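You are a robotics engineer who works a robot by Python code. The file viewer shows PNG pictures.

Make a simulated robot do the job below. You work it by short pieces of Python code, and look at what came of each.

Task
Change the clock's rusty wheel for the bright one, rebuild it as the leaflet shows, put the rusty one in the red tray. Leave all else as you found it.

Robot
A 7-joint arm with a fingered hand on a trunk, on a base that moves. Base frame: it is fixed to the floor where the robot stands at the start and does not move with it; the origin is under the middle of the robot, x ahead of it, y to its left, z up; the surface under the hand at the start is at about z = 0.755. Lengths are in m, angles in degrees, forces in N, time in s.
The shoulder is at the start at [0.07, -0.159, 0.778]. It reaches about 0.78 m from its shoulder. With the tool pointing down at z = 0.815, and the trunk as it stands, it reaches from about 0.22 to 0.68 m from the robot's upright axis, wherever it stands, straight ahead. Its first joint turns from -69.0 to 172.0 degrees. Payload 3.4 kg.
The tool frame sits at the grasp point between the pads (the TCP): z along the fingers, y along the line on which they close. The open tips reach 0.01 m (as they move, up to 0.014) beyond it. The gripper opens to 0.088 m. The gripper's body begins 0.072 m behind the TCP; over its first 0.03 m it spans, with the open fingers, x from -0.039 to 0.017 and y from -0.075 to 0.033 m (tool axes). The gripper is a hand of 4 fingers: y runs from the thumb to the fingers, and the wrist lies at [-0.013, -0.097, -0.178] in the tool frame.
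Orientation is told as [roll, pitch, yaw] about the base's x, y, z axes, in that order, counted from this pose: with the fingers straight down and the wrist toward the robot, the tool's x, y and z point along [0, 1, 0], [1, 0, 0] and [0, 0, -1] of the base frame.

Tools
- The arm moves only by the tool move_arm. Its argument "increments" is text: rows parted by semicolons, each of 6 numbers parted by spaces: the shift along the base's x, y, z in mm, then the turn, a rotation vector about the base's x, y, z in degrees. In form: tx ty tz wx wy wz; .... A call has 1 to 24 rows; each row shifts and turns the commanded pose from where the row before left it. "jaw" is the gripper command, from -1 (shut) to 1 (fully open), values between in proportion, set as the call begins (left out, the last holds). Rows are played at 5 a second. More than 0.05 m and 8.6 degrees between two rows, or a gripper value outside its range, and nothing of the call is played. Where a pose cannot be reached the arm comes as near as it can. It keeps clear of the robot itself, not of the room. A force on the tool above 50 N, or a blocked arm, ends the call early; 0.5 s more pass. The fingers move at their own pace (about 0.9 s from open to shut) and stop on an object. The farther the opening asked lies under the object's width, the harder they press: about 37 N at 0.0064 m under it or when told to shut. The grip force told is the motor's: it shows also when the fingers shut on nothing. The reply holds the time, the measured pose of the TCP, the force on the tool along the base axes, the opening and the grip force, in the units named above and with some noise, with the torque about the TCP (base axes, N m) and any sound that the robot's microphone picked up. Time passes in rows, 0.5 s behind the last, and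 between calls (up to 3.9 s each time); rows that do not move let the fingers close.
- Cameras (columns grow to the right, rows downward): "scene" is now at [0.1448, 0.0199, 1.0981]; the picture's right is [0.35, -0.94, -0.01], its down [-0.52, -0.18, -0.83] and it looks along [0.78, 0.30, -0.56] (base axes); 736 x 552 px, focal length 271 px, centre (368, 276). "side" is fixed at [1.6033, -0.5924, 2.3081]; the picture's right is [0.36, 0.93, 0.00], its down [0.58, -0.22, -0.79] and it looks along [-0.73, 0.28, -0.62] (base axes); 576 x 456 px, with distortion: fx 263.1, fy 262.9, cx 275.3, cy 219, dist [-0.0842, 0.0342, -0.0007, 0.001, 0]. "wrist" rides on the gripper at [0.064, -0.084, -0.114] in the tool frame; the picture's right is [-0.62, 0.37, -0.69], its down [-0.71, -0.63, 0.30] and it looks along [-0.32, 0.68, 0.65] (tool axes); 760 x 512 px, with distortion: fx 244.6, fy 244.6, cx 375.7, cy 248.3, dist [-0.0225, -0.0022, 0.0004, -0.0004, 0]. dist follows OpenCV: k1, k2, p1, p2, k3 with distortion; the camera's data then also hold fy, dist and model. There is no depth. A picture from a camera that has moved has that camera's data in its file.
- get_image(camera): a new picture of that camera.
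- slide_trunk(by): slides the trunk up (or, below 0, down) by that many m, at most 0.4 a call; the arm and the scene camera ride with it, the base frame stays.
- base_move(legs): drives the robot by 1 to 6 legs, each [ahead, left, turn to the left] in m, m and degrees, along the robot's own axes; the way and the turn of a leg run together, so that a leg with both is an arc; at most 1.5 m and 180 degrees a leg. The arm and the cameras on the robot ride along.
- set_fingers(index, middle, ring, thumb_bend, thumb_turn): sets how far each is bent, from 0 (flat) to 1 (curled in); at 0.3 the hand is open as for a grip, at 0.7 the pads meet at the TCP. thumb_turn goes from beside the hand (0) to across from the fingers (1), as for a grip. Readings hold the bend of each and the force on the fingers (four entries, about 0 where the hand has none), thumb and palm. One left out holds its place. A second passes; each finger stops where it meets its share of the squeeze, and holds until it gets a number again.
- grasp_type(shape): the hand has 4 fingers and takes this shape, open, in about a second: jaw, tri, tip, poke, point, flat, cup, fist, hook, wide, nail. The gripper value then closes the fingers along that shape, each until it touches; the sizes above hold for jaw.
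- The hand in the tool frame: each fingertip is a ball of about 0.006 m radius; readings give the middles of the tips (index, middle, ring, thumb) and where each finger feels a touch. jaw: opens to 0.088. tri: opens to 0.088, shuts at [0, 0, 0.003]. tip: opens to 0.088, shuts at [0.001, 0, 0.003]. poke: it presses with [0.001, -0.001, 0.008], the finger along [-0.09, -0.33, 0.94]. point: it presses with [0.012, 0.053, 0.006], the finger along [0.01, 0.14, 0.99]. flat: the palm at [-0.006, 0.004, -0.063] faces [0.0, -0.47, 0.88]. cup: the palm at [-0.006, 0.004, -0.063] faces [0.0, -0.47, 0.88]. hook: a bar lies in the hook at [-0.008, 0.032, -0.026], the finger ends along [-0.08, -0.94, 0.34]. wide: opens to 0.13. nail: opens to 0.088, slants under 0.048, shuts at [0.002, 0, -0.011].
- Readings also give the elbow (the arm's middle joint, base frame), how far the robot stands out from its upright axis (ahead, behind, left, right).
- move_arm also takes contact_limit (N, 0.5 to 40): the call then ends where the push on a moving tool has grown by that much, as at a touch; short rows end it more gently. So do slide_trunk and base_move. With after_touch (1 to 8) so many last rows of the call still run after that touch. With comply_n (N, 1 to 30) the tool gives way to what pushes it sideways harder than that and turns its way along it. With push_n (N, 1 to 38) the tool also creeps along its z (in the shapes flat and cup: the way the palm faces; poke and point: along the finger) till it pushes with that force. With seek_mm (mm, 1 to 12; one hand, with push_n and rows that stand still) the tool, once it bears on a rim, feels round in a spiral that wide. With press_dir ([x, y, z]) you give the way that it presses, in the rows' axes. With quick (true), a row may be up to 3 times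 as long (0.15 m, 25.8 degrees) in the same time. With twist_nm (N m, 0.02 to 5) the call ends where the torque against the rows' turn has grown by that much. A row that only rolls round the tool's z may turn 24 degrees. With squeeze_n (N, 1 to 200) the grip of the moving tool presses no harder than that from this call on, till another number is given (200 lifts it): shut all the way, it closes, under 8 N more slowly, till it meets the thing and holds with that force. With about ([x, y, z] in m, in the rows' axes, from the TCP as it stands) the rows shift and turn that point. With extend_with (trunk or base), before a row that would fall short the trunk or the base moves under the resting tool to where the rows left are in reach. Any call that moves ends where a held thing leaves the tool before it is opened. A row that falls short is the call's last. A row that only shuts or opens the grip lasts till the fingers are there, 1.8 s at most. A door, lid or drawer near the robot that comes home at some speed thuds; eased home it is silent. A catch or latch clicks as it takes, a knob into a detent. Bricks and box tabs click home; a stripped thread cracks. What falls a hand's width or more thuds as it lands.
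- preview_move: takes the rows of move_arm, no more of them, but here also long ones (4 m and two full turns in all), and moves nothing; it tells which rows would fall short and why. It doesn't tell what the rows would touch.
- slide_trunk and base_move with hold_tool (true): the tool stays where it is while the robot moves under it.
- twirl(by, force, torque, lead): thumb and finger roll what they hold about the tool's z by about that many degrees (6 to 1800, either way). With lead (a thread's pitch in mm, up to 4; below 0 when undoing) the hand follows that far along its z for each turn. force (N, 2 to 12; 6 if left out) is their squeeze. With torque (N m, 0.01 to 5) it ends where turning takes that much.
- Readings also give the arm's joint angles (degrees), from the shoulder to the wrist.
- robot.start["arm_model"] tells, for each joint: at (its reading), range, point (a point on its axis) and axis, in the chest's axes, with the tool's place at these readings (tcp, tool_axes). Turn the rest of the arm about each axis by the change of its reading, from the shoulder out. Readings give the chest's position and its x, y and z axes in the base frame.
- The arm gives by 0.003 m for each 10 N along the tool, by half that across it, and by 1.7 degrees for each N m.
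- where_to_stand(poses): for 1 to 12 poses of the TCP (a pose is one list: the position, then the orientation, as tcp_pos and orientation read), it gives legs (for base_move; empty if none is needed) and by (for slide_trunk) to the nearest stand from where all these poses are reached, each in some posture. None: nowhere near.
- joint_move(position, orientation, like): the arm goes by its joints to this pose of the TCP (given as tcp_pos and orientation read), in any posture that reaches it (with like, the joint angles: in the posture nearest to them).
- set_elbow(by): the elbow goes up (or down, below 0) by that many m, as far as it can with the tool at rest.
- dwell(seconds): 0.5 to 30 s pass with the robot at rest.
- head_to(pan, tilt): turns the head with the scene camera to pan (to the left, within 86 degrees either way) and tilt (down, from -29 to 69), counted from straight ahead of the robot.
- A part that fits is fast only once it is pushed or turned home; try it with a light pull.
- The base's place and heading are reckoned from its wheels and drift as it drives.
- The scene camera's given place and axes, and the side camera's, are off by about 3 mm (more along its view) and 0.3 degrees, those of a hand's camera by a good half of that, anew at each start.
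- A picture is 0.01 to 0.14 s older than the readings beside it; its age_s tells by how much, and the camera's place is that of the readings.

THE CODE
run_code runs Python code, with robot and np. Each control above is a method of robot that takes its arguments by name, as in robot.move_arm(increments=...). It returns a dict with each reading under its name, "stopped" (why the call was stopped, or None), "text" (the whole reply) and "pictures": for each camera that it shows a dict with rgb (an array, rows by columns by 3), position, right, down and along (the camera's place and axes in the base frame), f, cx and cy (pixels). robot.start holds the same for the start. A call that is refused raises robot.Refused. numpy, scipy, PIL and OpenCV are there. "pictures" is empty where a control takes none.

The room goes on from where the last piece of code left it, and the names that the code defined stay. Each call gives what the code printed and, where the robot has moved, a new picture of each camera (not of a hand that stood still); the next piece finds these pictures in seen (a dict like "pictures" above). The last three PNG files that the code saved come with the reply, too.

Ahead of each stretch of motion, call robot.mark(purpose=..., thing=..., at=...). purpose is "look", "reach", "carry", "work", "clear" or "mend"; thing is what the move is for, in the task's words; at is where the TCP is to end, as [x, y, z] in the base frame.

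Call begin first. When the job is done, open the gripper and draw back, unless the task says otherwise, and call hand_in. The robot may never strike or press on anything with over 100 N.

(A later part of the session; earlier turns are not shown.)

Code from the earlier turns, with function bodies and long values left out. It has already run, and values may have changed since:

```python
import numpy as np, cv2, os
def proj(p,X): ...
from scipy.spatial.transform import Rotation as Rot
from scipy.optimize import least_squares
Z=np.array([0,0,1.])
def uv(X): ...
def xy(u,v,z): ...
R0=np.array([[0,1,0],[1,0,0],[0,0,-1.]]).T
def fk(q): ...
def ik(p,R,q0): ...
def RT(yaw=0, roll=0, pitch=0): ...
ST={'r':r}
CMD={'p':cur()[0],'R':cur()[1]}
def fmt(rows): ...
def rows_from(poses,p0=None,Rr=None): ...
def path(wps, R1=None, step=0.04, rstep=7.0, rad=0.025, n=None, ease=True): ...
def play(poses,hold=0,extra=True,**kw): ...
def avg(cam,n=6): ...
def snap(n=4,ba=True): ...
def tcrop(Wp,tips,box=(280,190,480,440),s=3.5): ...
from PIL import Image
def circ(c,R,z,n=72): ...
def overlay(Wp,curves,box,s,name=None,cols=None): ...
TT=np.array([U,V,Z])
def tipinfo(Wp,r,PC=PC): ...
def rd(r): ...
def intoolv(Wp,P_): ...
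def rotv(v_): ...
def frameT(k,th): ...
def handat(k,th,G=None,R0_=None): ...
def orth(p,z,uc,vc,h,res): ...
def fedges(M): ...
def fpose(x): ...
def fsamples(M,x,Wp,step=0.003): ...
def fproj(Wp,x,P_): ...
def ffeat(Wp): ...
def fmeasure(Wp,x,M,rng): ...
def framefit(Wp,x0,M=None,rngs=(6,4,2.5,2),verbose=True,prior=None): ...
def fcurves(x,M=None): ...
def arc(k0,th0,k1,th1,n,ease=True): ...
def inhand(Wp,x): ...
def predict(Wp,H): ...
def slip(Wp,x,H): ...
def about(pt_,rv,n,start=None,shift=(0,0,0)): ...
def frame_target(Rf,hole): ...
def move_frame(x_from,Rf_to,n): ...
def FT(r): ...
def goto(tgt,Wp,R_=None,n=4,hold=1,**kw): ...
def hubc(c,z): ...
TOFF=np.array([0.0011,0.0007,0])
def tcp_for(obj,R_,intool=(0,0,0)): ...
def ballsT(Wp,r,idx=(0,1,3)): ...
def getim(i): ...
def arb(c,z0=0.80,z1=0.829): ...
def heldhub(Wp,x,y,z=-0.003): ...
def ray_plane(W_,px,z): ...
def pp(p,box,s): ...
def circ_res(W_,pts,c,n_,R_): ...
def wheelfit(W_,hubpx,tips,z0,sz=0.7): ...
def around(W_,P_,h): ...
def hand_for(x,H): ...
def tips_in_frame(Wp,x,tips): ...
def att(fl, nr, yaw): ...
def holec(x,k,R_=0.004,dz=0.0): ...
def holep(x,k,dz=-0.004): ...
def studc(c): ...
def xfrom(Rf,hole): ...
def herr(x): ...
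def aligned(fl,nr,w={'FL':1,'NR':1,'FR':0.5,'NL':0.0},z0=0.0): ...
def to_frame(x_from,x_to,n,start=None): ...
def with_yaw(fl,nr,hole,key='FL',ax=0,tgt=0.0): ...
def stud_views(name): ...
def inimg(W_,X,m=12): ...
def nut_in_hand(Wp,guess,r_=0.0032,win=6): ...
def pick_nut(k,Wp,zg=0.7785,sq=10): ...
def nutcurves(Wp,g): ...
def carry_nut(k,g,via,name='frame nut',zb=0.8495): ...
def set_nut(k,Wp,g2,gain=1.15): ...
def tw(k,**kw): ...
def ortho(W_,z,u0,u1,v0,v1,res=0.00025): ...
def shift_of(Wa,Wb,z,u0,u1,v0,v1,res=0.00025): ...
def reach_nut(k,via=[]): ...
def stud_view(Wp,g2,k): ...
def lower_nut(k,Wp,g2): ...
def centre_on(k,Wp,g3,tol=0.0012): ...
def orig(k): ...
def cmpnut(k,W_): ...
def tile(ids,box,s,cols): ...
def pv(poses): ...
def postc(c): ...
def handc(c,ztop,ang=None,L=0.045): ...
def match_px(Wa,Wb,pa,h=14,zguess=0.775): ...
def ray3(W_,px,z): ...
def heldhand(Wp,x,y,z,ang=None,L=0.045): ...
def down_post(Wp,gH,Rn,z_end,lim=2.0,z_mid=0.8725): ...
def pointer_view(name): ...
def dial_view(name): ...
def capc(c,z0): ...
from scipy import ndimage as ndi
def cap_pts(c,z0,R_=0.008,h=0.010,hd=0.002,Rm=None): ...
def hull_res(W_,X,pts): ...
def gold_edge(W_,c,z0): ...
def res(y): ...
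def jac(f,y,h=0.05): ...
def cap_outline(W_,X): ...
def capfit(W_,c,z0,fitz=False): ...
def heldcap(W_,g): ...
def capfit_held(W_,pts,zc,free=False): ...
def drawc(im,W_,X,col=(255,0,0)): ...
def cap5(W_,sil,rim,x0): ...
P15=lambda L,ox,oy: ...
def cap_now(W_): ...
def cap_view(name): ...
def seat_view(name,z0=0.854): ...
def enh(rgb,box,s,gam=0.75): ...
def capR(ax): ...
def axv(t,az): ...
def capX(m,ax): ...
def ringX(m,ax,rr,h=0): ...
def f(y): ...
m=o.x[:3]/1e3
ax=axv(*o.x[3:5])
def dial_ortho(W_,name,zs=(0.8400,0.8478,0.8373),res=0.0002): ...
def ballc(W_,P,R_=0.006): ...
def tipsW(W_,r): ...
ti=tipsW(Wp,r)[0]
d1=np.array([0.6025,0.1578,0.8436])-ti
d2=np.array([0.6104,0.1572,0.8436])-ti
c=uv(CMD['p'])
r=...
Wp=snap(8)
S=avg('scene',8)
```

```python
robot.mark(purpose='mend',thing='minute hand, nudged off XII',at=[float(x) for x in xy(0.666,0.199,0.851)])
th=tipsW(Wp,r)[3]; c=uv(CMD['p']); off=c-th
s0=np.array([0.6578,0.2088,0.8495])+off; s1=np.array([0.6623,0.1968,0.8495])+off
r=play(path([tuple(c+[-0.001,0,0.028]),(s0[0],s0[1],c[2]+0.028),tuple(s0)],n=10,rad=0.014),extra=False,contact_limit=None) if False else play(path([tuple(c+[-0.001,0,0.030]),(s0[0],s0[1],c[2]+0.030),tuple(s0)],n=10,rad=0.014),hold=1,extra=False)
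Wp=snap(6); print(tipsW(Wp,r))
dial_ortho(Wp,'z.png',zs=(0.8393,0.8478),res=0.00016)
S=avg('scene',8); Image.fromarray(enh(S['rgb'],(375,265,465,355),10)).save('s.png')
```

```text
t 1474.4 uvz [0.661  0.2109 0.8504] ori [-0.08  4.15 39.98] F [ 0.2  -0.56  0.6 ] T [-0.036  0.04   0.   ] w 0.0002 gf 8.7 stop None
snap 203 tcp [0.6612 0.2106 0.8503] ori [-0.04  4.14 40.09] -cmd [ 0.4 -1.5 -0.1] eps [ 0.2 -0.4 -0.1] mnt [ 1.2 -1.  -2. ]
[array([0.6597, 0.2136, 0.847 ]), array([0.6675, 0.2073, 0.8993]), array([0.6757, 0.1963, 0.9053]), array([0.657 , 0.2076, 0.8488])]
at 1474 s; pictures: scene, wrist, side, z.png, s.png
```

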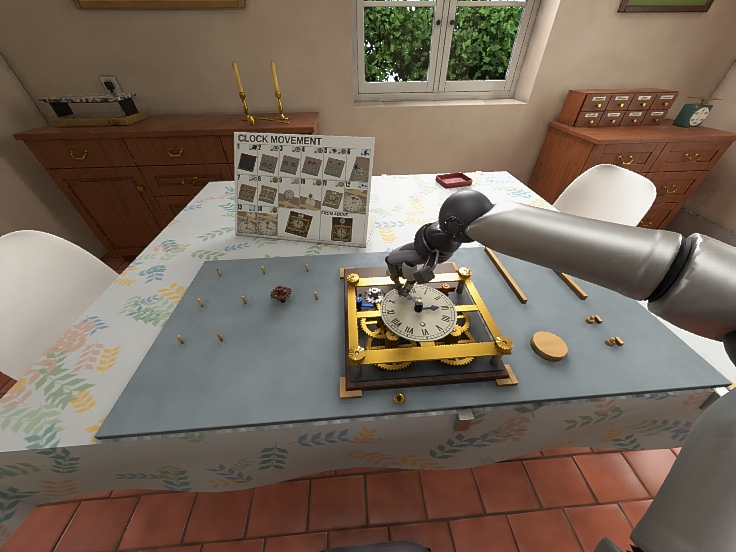

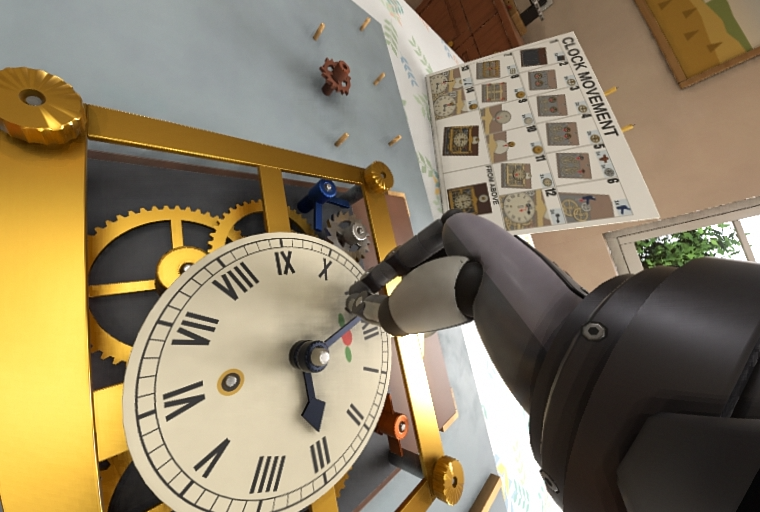

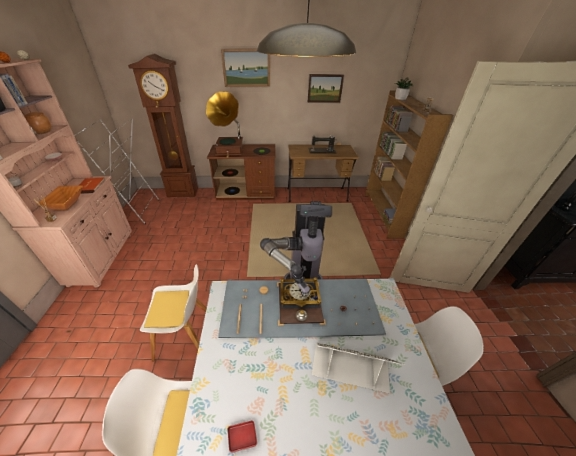

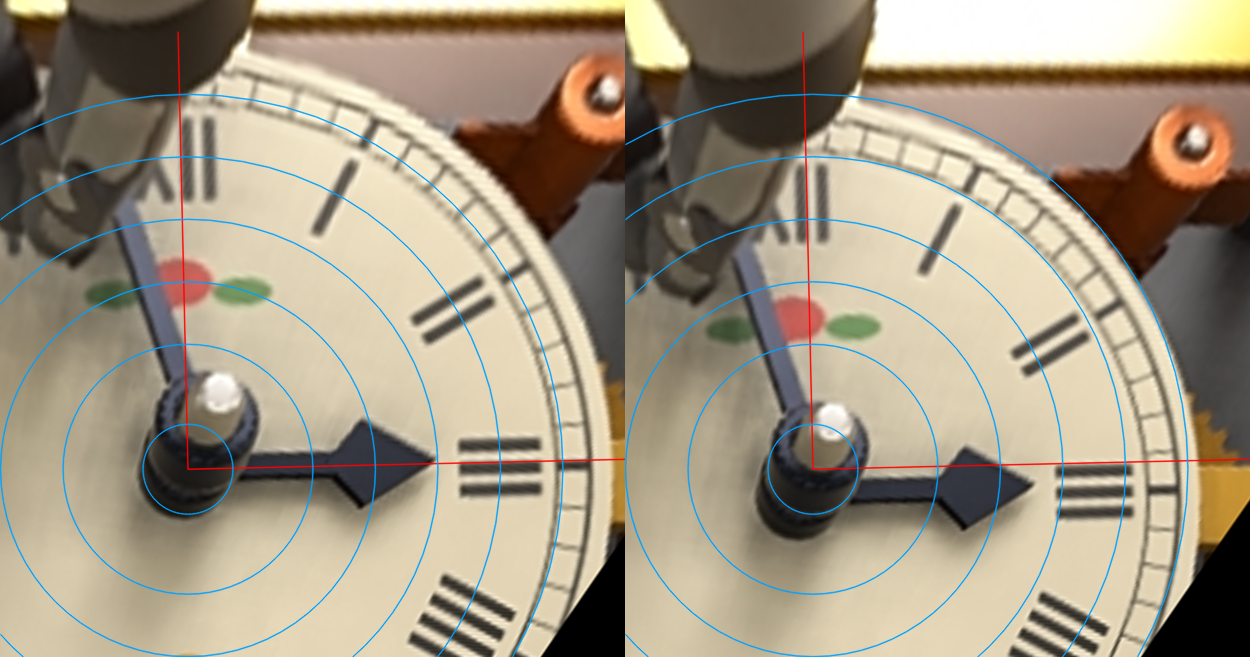

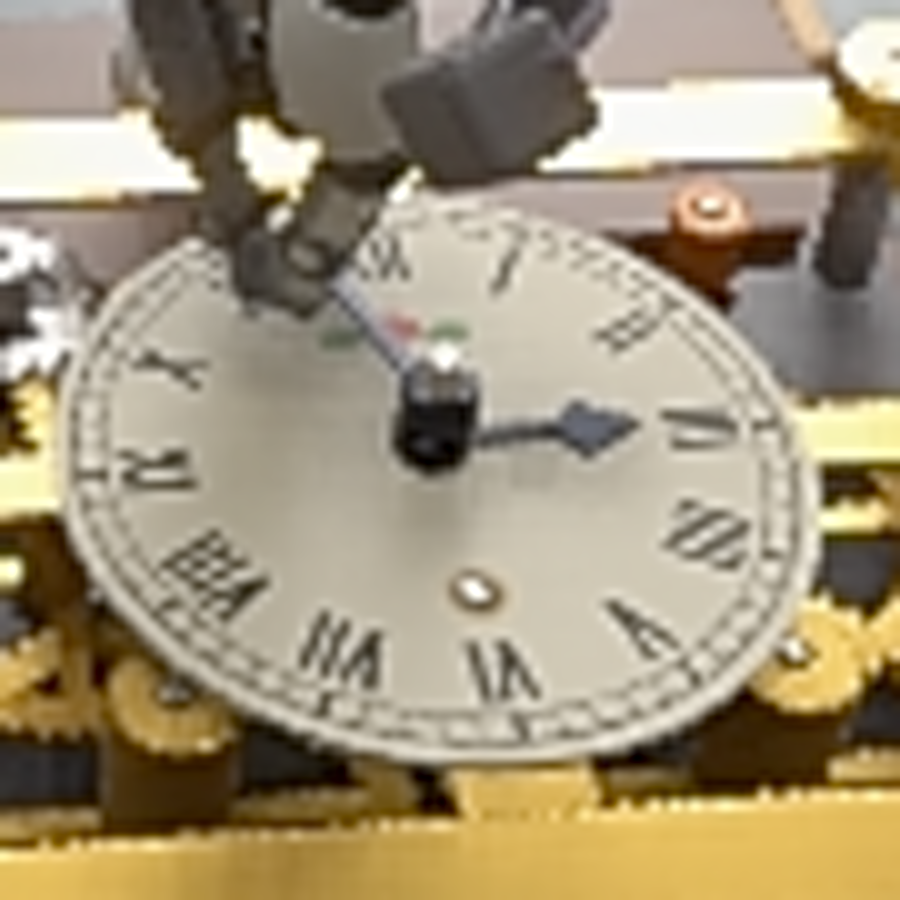

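```python
th=tipsW(Wp,r)[3]; c=uv(CMD['p']); off=c-th
s1=np.array([0.6615,0.1976,0.8488])+off
r=play(path([tuple(s1)],n=6),hold=1,extra=False)
Wp=snap(6); print(tipsW(Wp,r))
dial_ortho(Wp,'z.png',zs=(0.8393,0.8478),res=0.00016)
```

```text
t 1475.9 uvz [0.6664 0.203  0.8492] ori [-0.    4.13 39.89] F [-0.79  0.14  0.  ] T [ 0.022 -0.003  0.05 ] w 0.0002 gf 8.2 stop None
snap 204 tcp [0.6661 0.2027 0.8496] ori [-0.03  4.1  40.08] -cmd [ 0.8  0.5 -0.8] eps [-0.3 -0.3  0.4] mnt [ 1.1 -1.1 -2. ]
[array([0.6645, 0.2057, 0.8462]), array([0.6724, 0.1994, 0.8985]), array([0.6805, 0.1883, 0.9045]), array([0.6619, 0.1997, 0.8481])]
at 1476 s; pictures: scene, wrist, side, z.png
```

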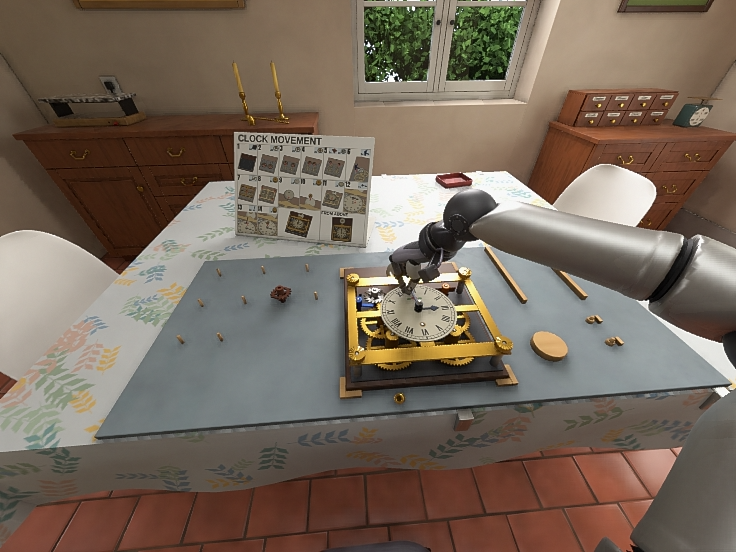

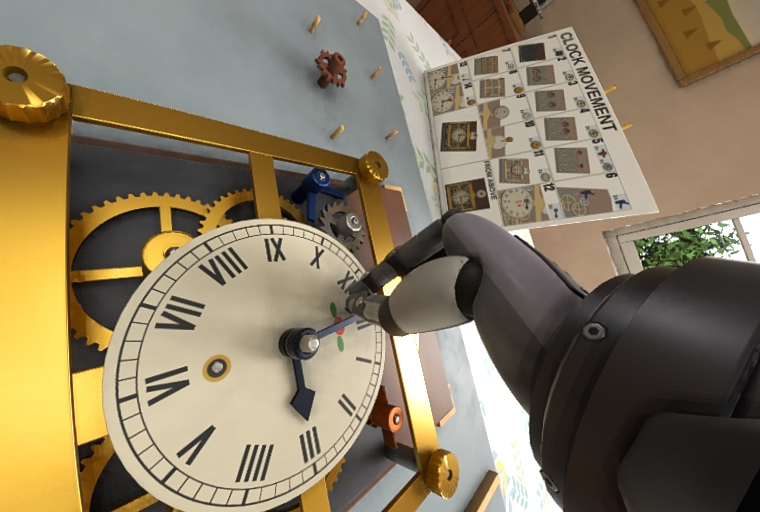

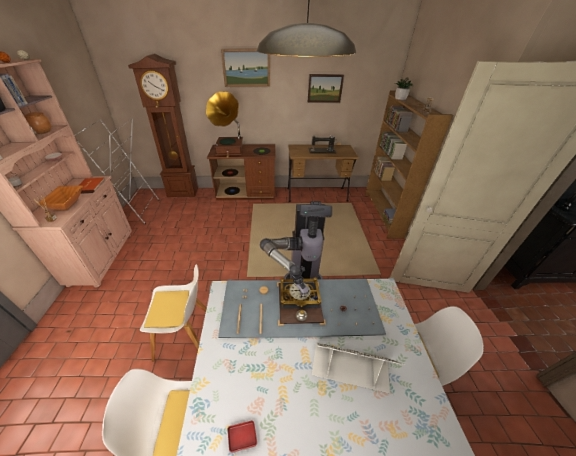

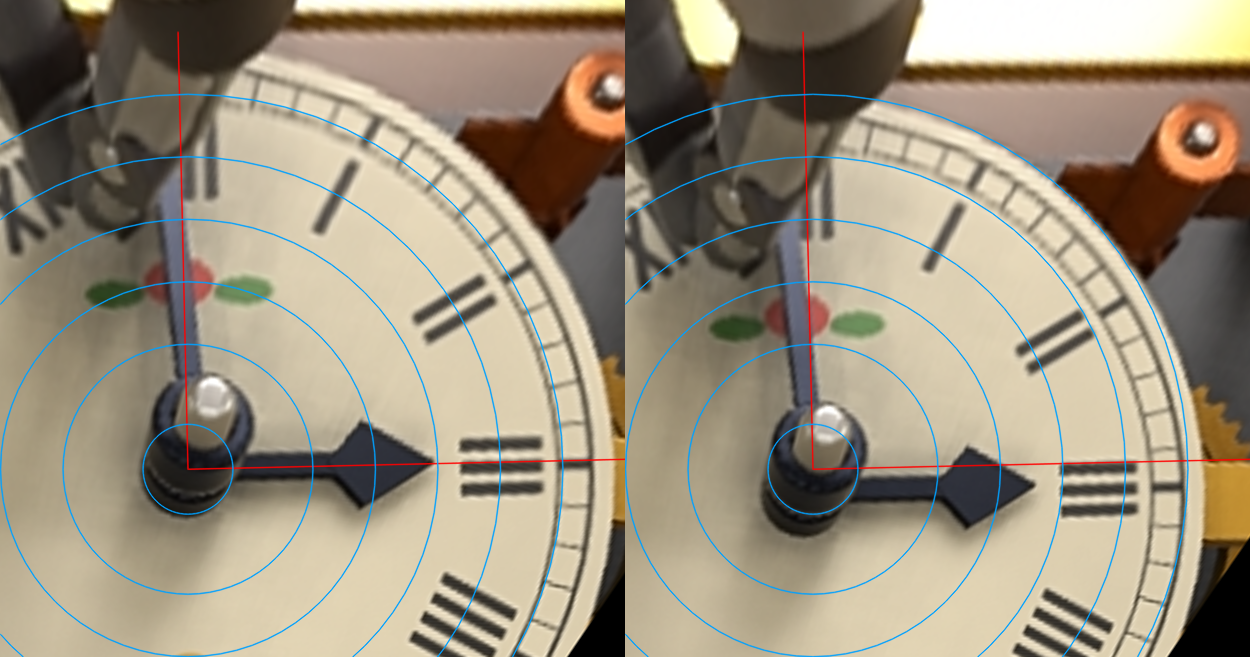

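```python
c=uv(CMD['p'])
r=play(path([tuple(c+[0,-0.0028,0])],n=3),hold=1,extra=False)
Wp=snap(6); print(tipsW(Wp,r))
dial_ortho(Wp,'z.png',zs=(0.8393,0.8478),res=0.00016)
Ws=[getim(i) for i in (198,199,200,201,202)]
def cap_sil(W_,m,ax):
    q=proj(W_,capX(m,ax)); x0,y0=(q.min(0)-7).astype(int); x1,y1=(q.max(0)+7).astype(int)
    im=cv2.resize(W_['rgb'][y0:y1,x0:x1].astype(np.float32),None,fx=6,fy=6,interpolation=cv2.INTER_CUBIC)
    g=(im[...,0]-im[...,2])/(im[...,0]+im[...,2]+25)
    mm=ndi.binary_fill_holes(g>0.22); lab,n=ndi.label(mm); mm=lab==lab[mm.shape[0]//2,mm.shape[1]//2]
    cn=max(cv2.findContours(mm.astype(np.uint8),cv2.RETR_EXTERNAL,cv2.CHAIN_APPROX_NONE)[0],key=len)[:,0,:].astype(float)
    return ((cn+0.5)/6-0.5+[x0,y0])[::max(1,len(cn)//50)]
sils=[cap_sil(W_,m,ax) for W_ in Ws]
def f(y):
    X=cap_pts(y[:2]/1e3,y[2]/1e3,0.008,0.0105,y[5]/1e3,Rm=capR(axv(y[3],y[4])))
    return np.concatenate([hull_res(W_,X,s_) for W_,s_ in zip(Ws,sils)])
o=least_squares(f,[486.7,238.7,780.6,39,137,2],jac=lambda y:jac(f,y),loss='cauchy',f_scale=0.5); print(np.round(o.x,2),np.median(np.abs(o.fun)))
m=o.x[:3]/1e3; ax=axv(*o.x[3:5]); X=cap_pts(m[:2],m[2],0.008,0.0105,o.x[5]/1e3,Rm=capR(ax)); print('centre',m-ax*0.00525,'low',(X@TT.T)[:,2].min())
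Image.fromarray(np.hstack([overlay(W_,[cap_outline(W_,X),ringX(m,ax,0.008),ringX(m,ax,0.0043)],around(W_,m-ax*0.005,30),10) for W_ in (Ws[0],Ws[2],Ws[4])])).save('s.png')
```

```text
t 1476.7 uvz [0.6663 0.2002 0.8505] ori [-0.04  4.1  40.01] F [0.33 0.55 0.5 ] T [-0.02   0.025 -0.01 ] w 0.0002 gf 8.4 stop None
snap 205 tcp [0.6668 0.2    0.8498] ori [-0.05  4.11 40.1 ] -cmd [ 1.6  0.7 -0.7] eps [ 0.6 -0.2 -0.7] mnt [ 1.  -1.2 -2. ]
[array([0.6653, 0.203 , 0.8464]), array([0.6731, 0.1968, 0.8987]), array([0.6813, 0.1857, 0.9047]), array([0.6627, 0.197 , 0.8482])]
[486.62 239.42 776.74  32.16 140.22   3.54] 0.23483399867544108
centre [0.4888 0.2376 0.7723] low 0.7633657205114713
at 1477 s; pictures: scene, wrist, side, z.png, s.png
```

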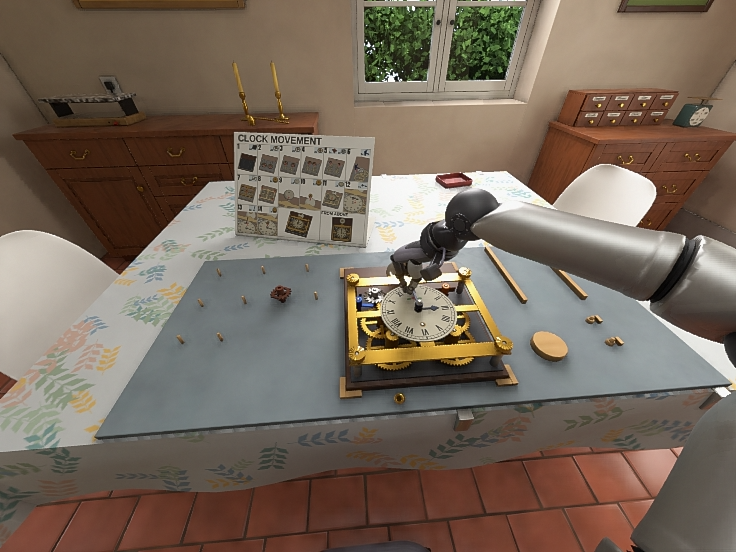

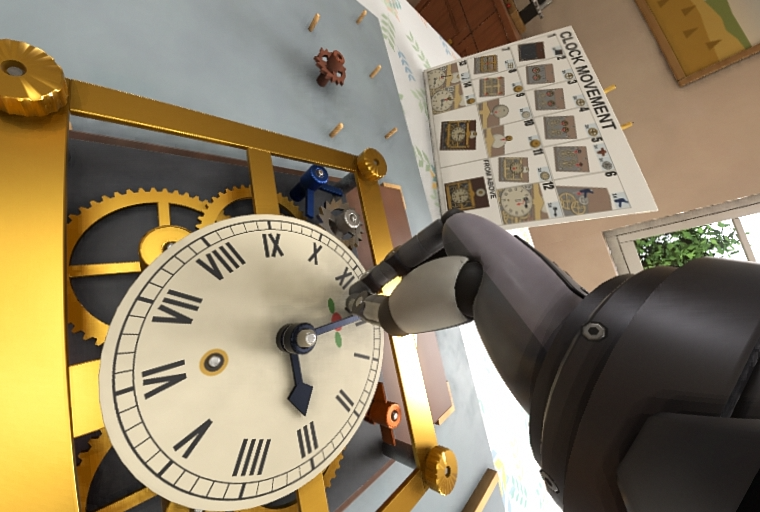

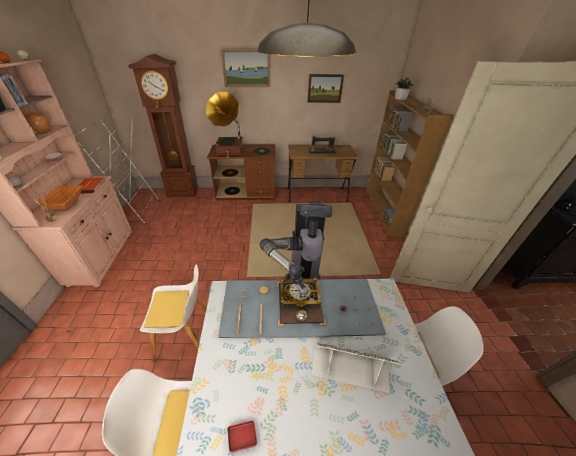

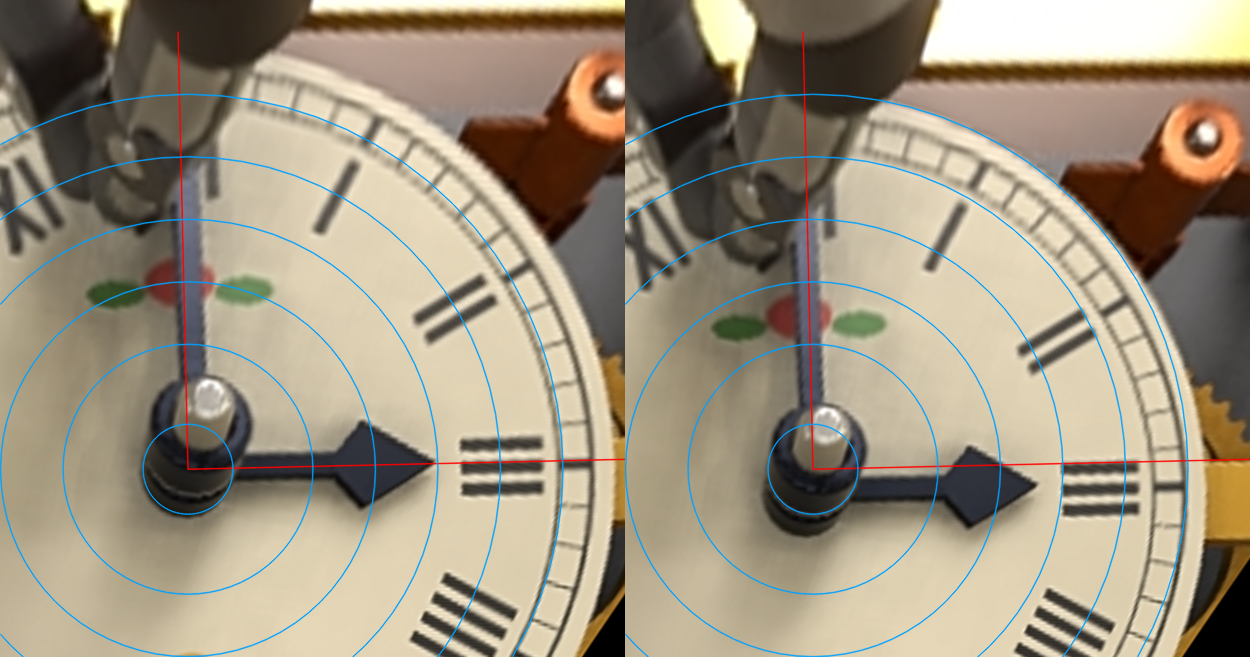

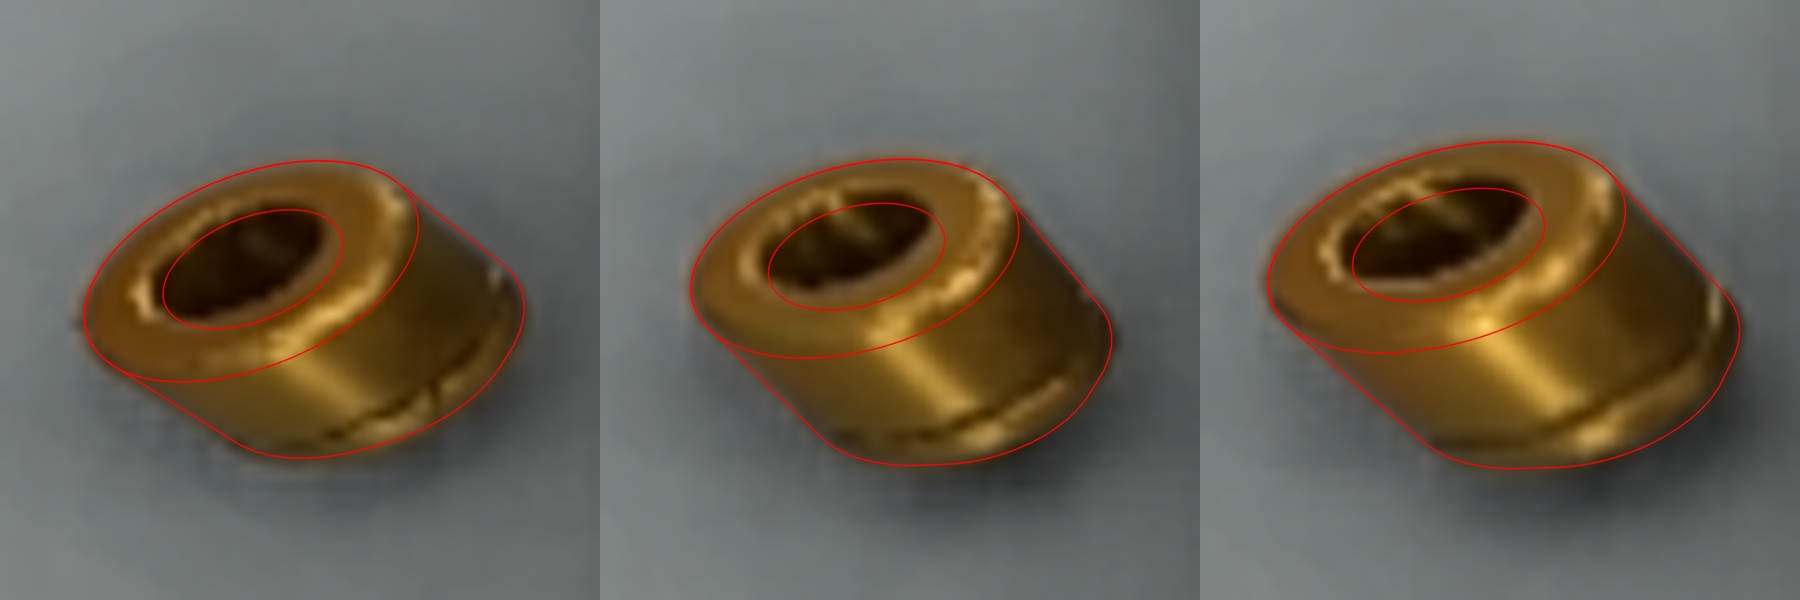

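```python
def RL(yaw,lean,pitch=0):
    """hand leaning toward its own +x (camera side) by lean, about the pinch axis"""
    R_=RT(yaw,0,pitch); R2=rotv(R_[:,1]*lean)@R_
    if lean and np.sign((-R2[:,2])@R_[:,0])!=np.sign(lean): R2=rotv(-R_[:,1]*lean)@R_
    return R2
print(TT@RL(60,22))
for site in ((0.55,0.46),(0.55,0.53)):
  for yaw in (0,30,45,60,75,90):
    for lean in (-50,55,65):
        P=[(xy(0.56,0.24,0.88),RL(60,10)),(xy(0.50,0.24,0.80),RL(60,22)),(xy(site[0],site[1],0.80),RL((yaw+60)/2,lean/2)),(xy(site[0],site[1],0.778),RL(yaw,lean))]
        r_=robot.preview_move(increments=fmt(rows_from(P))); print(site,yaw,lean,r_['text'].split('\n')[0][:170])
```

```text
[[-0.803   0.5     0.3244]
 [ 0.4636  0.866  -0.1873]
 [-0.3746  0.     -0.9272]]
(0.55, 0.46) 0 -50 would fall short: row 2, 3 (row 2: joint 4 at its end (1 is at the shoulder); short by 0.03 m and 4.0 degrees; another posture of the arm reaches the last pose; with exte
(0.55, 0.46) 0 55 would fall short: row 2, 3, 4 (row 2: joint 4 at its end (1 is at the shoulder); short by 0.03 m and 4.0 degrees; no clear posture reaches the last pose from here; it doe
(0.55, 0.46) 0 65 would fall short: row 2, 3, 4 (row 2: joint 4 at its end (1 is at the shoulder); short by 0.03 m and 4.0 degrees; no clear posture reaches the last pose from here; it doe
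(0.55, 0.46) 30 -50 would fall short: row 2, 3 (row 2: joint 4 at its end (1 is at the shoulder); short by 0.03 m and 4.0 degrees; another posture of the arm reaches the last pose; with exte
(0.55, 0.46) 30 55 would fall short: row 2, 3, 4 (row 2: joint 4 at its end (1 is at the shoulder); short by 0.03 m and 4.0 degrees; the last pose is in reach with the trunk moved by 0.1 m;
(0.55, 0.46) 30 65 would fall short: row 2, 3 (row 2: joint 4 at its end (1 is at the shoulder); short by 0.03 m and 4.0 degrees; no clear posture reaches the last pose from here; it does w
(0.55, 0.46) 45 -50 would fall short: row 2, 3 (row 2: joint 4 at its end (1 is at the shoulder); short by 0.03 m and 4.0 degrees; another posture of the arm reaches the last pose; with exte
(0.55, 0.46) 45 55 would fall short: row 2, 3 (row 2: joint 4 at its end (1 is at the shoulder); short by 0.03 m and 4.0 degrees; the last pose is in reach with the trunk moved by -0.1 m; w
(0.55, 0.46) 45 65 would fall short: row 2, 3, 4 (row 2: joint 4 at its end (1 is at the shoulder); short by 0.03 m and 4.0 degrees; the last pose is in reach with the trunk moved by 0.1 m;
(0.55, 0.46) 60 -50 would fall short: row 2 (row 2: joint 4 at its end (1 is at the shoulder); short by 0.03 m and 4.0 degrees; another posture of the arm reaches the last pose; with extend_
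(0.55, 0.46) 60 55 would fall short: row 2, 3 (row 2: joint 4 at its end (1 is at the shoulder); short by 0.03 m and 4.0 degrees; the last pose is in reach with the trunk moved by -0.1 m; w
(0.55, 0.46) 60 65 would fall short: row 2, 3 (row 2: joint 4 at its end (1 is at the shoulder); short by 0.03 m and 4.0 degrees; another posture of the arm reaches the last pose; with exte
(0.55, 0.46) 75 -50 would fall short: row 2 (row 2: joint 4 at its end (1 is at the shoulder); short by 0.03 m and 4.0 degrees; another posture of the arm reaches the last pose; with extend_
(0.55, 0.46) 75 55 would fall short: row 2, 3 (row 2: joint 4 at its end (1 is at the shoulder); short by 0.03 m and 4.0 degrees; another posture of the arm reaches the last pose; with exte
(0.55, 0.46) 75 65 would fall short: row 2, 3 (row 2: joint 4 at its end (1 is at the shoulder); short by 0.03 m and 4.0 degrees; another posture of the arm reaches the last pose; with exte
(0.55, 0.46) 90 -50 would fall short: row 2 (row 2: joint 4 at its end (1 is at the shoulder); short by 0.03 m and 4.0 degrees; another posture of the arm reaches the last pose; with extend_
(0.55, 0.46) 90 55 would fall short: row 2, 3 (row 2: joint 4 at its end (1 is at the shoulder); short by 0.03 m and 4.0 degrees; another posture of the arm reaches the last pose; with exte
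(0.55, 0.46) 90 65 would fall short: row 2, 3 (row 2: joint 4 at its end (1 is at the shoulder); short by 0.03 m and 4.0 degrees; another posture of the arm reaches the last pose; with exte
(0.55, 0.53) 0 -50 would fall short: row 2, 3 (row 2: joint 4 at its end (1 is at the shoulder); short by 0.03 m and 4.0 degrees; another posture of the arm reaches the last pose; with exte
(0.55, 0.53) 0 55 would fall short: row 2, 3, 4 (row 2: joint 4 at its end (1 is at the shoulder); short by 0.03 m and 4.0 degrees; no clear posture reaches the last pose from here; it doe
(0.55, 0.53) 0 65 would fall short: row 2, 3, 4 (row 2: joint 4 at its end (1 is at the shoulder); short by 0.03 m and 4.0 degrees; no clear posture reaches the last pose from here; it doe
(0.55, 0.53) 30 -50 would fall short: row 2 (row 2: joint 4 at its end (1 is at the shoulder); short by 0.03 m and 4.0 degrees; another posture of the arm reaches the last pose; with extend_
(0.55, 0.53) 30 55 would fall short: row 2, 3, 4 (row 2: joint 4 at its end (1 is at the shoulder); short by 0.03 m and 4.0 degrees; no clear posture reaches the last pose from here; it doe
(0.55, 0.53) 30 65 would fall short: row 2, 3, 4 (row 2: joint 4 at its end (1 is at the shoulder); short by 0.03 m and 4.0 degrees; no clear posture reaches the last pose from here; it doe
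(0.55, 0.53) 45 -50 would fall short: row 2 (row 2: joint 4 at its end (1 is at the shoulder); short by 0.03 m and 4.0 degrees; another posture of the arm reaches the last pose; with extend_
(0.55, 0.53) 45 55 would fall short: row 2, 3, 4 (row 2: joint 4 at its end (1 is at the shoulder); short by 0.03 m and 4.0 degrees; the last pose is in reach with the trunk moved by 0.05 m
(0.55, 0.53) 45 65 would fall short: row 2, 3, 4 (row 2: joint 4 at its end (1 is at the shoulder); short by 0.03 m and 4.0 degrees; no clear posture reaches the last pose from here; it doe
(0.55, 0.53) 60 -50 would fall short: row 2 (row 2: joint 4 at its end (1 is at the shoulder); short by 0.03 m and 4.0 degrees; another posture of the arm reaches the last pose; with extend_
(0.55, 0.53) 60 55 would fall short: row 2, 3, 4 (row 2: joint 4 at its end (1 is at the shoulder); short by 0.03 m and 4.0 degrees; the last pose is in reach with the trunk moved by 0.1 m;
(0.55, 0.53) 60 65 would fall short: row 2, 3, 4 (row 2: joint 4 at its end (1 is at the shoulder); short by 0.03 m and 4.0 degrees; the last pose is in reach with the trunk moved by 0.05 m
(0.55, 0.53) 75 -50 would fall short: row 2 (row 2: joint 4 at its end (1 is at the shoulder); short by 0.03 m and 4.0 degrees; another posture of the arm reaches the last pose; with extend_
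(0.55, 0.53) 75 55 would fall short: row 2, 3 (row 2: joint 4 at its end (1 is at the shoulder); short by 0.03 m and 4.0 degrees; the last pose is in reach with the trunk moved by -0.05 m; 
(0.55, 0.53) 75 65 would fall short: row 2, 3 (row 2: joint 4 at its end (1 is at the shoulder); short by 0.03 m and 4.0 degrees; another posture of the arm reaches the last pose; with exte
(0.55, 0.53) 90 -50 would fall short: row 2 (row 2: joint 4 at its end (1 is at the shoulder); short by 0.03 m and 4.0 degrees; another posture of the arm reaches the last pose; with extend_
(0.55, 0.53) 90 55 would fall short: row 2, 3 (row 2: joint 4 at its end (1 is at the shoulder); short by 0.03 m and 4.0 degrees; another posture of the arm reaches the last pose; with exte
(0.55, 0.53) 90 65 would fall short: row 2, 3 (row 2: joint 4 at its end (1 is at the shoulder); short by 0.03 m and 4.0 degrees; the last pose is in reach with the trunk moved by -0.05 m;
at 1477 s; pictures: scene, wrist, side
```

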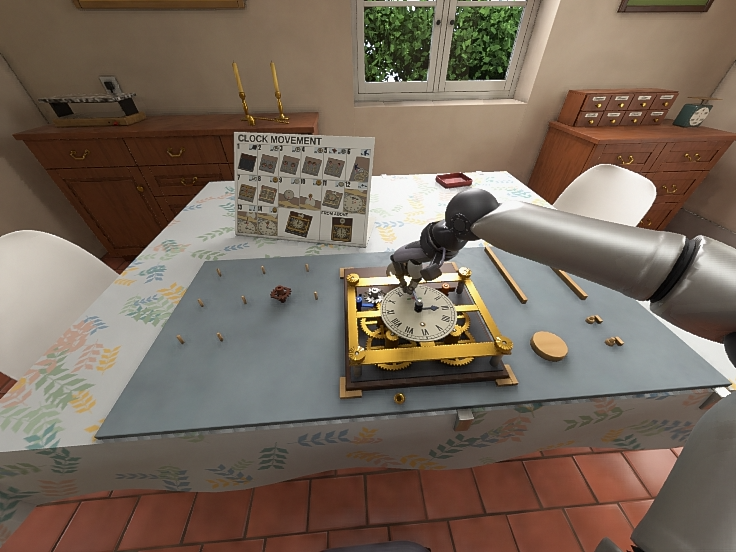

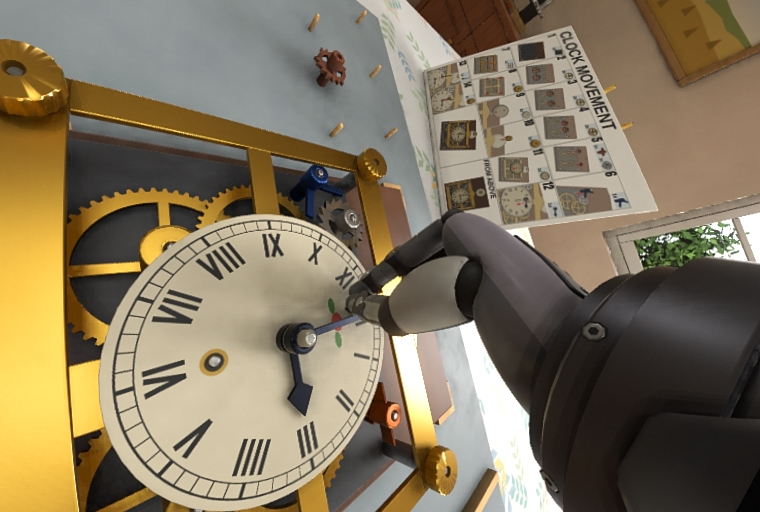

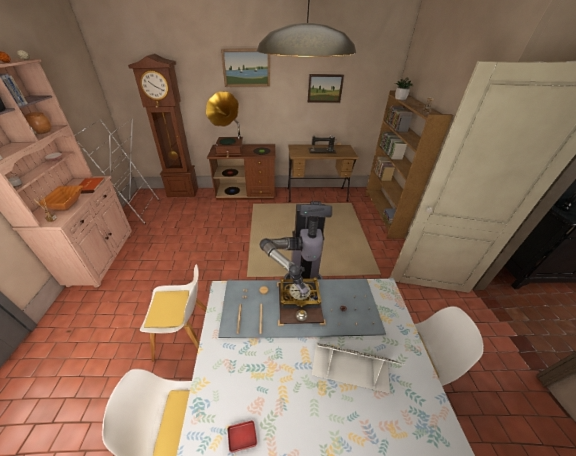

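```python
rr=ST['r']; CH=np.array(rr['chest position']); CA=np.array(rr['chest axes'])
def ikw(p,R_,q0,dz=0): return ik(CA@(p-CH-np.array([0,0,dz])),CA@R_,q0)
def track(keys,q0,dz,n=4):
    q=np.array(q0,float); out=[]
    for (p0,R0_),(p1,R1_) in zip(keys[:-1],keys[1:]):
        rv=Rot.from_matrix(R1_@R0_.T).as_rotvec()
        for t in np.arange(1,n+1)/n:
            q,e=ikw(p0+(p1-p0)*t,Rot.from_rotvec(rv*t).as_matrix()@R0_,q,dz)
        pts=fk(q)[2]; out.append((np.round(q).astype(int).tolist(),round(e,1),np.round(uv(CH+np.array([0,0,dz])+CA.T@pts[3]),2).tolist()))
    return out
q0=rr['joint angles']
for dz in (0.1,0.2,0.28):
    keys=[(CMD['p']+Z*0.05,CMD['R']),(xy(0.488,0.238,0.781),RL(60,22)),(xy(0.56,0.47,0.778),RL(45,0)),(xy(0.56,0.47,0.778),RL(45,57)),(xy(0.56,0.47,0.778),RL(45,-45)),(xy(0.56,0.47,0.778),RL(0,-50)),(xy(0.56,0.47,0.778),RL(75,57)),(xy(0.6215,0.1853,0.865),RL(40,0))]
    print(dz)
    for o_ in track(keys,q0,dz): print('  ',o_)
def ori_base(R_): return Rot.from_matrix(R_@R0.T).as_euler('xyz',degrees=True)
print(robot.where_to_stand(poses=[[*map(float,p),*map(float,ori_base(R_))] for p,R_ in keys[1:]])['text'][:300])
```

```text
0.1
   ([45, 64, 122, 144, -132, -68, 9], np.float64(42.0), [0.33, -0.09, 0.91])
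   ([88, 17, 83, 111, -125, -61, 59], np.float64(0.0), [0.49, 0.1, 0.99])
   ([104, -19, 62, 102, -135, -96, 65], np.float64(0.0), [0.47, 0.27, 1.05])
   ([94, 26, 65, 99, -42, -17, 4], np.float64(0.0), [0.48, 0.06, 1.01])
   ([93, 26, 63, 123, 9, 48, -22], np.float64(0.0), [0.48, 0.06, 1.0])
   ([104, -2, 59, 120, 20, 78, -126], np.float64(0.0), [0.49, 0.19, 1.05])
   ([127, 64, 55, 118, 97, 46, -168], np.float64(0.0), [0.34, -0.09, 1.08])
0.2
   ([31, 67, 109, 144, -164, -56, 19], np.float64(0.0), [0.3, -0.09, 0.99])
   ([77, 15, 76, 104, -140, -54, 62], np.float64(0.0), [0.49, 0.11, 1.03])
   ([83, -20, 53, 90, -150, -96, 65], np.float64(0.0), [0.47, 0.27, 1.06])
   ([79, 22, 65, 89, -35, -15, -15], np.float64(0.0), [0.48, 0.08, 1.04])
   ([74, 24, 63, 111, -8, 46, -21], np.float64(0.0), [0.47, 0.06, 1.02])
   ([82, -2, 53, 108, 2, 78, -129], np.float64(0.0), [0.49, 0.19, 1.05])
   ([139, 33, 11, 117, -35, -1, -24], np.float64(0.0), [0.39, 0.01, 1.27])
0.28
   ([-13, 46, 147, 130, -164, -50, -14], np.float64(7.2), [0.2, -0.04, 0.98])
   ([65, 13, 75, 94, -150, -49, 61], np.float64(0.0), [0.47, 0.12, 1.06])
   ([69, -22, 47, 75, -159, -91, 65], np.float64(0.0), [0.44, 0.28, 1.07])
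   ([83, 5, 37, 74, -124, 24, 90], np.float64(0.0), [0.49, 0.15, 1.13])
   ([60, 22, 65, 97, -21, 40, -18], np.float64(0.0), [0.45, 0.08, 1.04])
   ([70, -4, 49, 94, -8, 74, -126], np.float64(0.0), [0.47, 0.2, 1.07])
   ([122, 36, 17, 112, -6, 7, -61], np.float64(0.0), [0.43, -0.0, 1.28])
legs: [[0.0, 0.075, 0.0]]
by: -0.1
at 1477 s; pictures: scene, wrist, side
```

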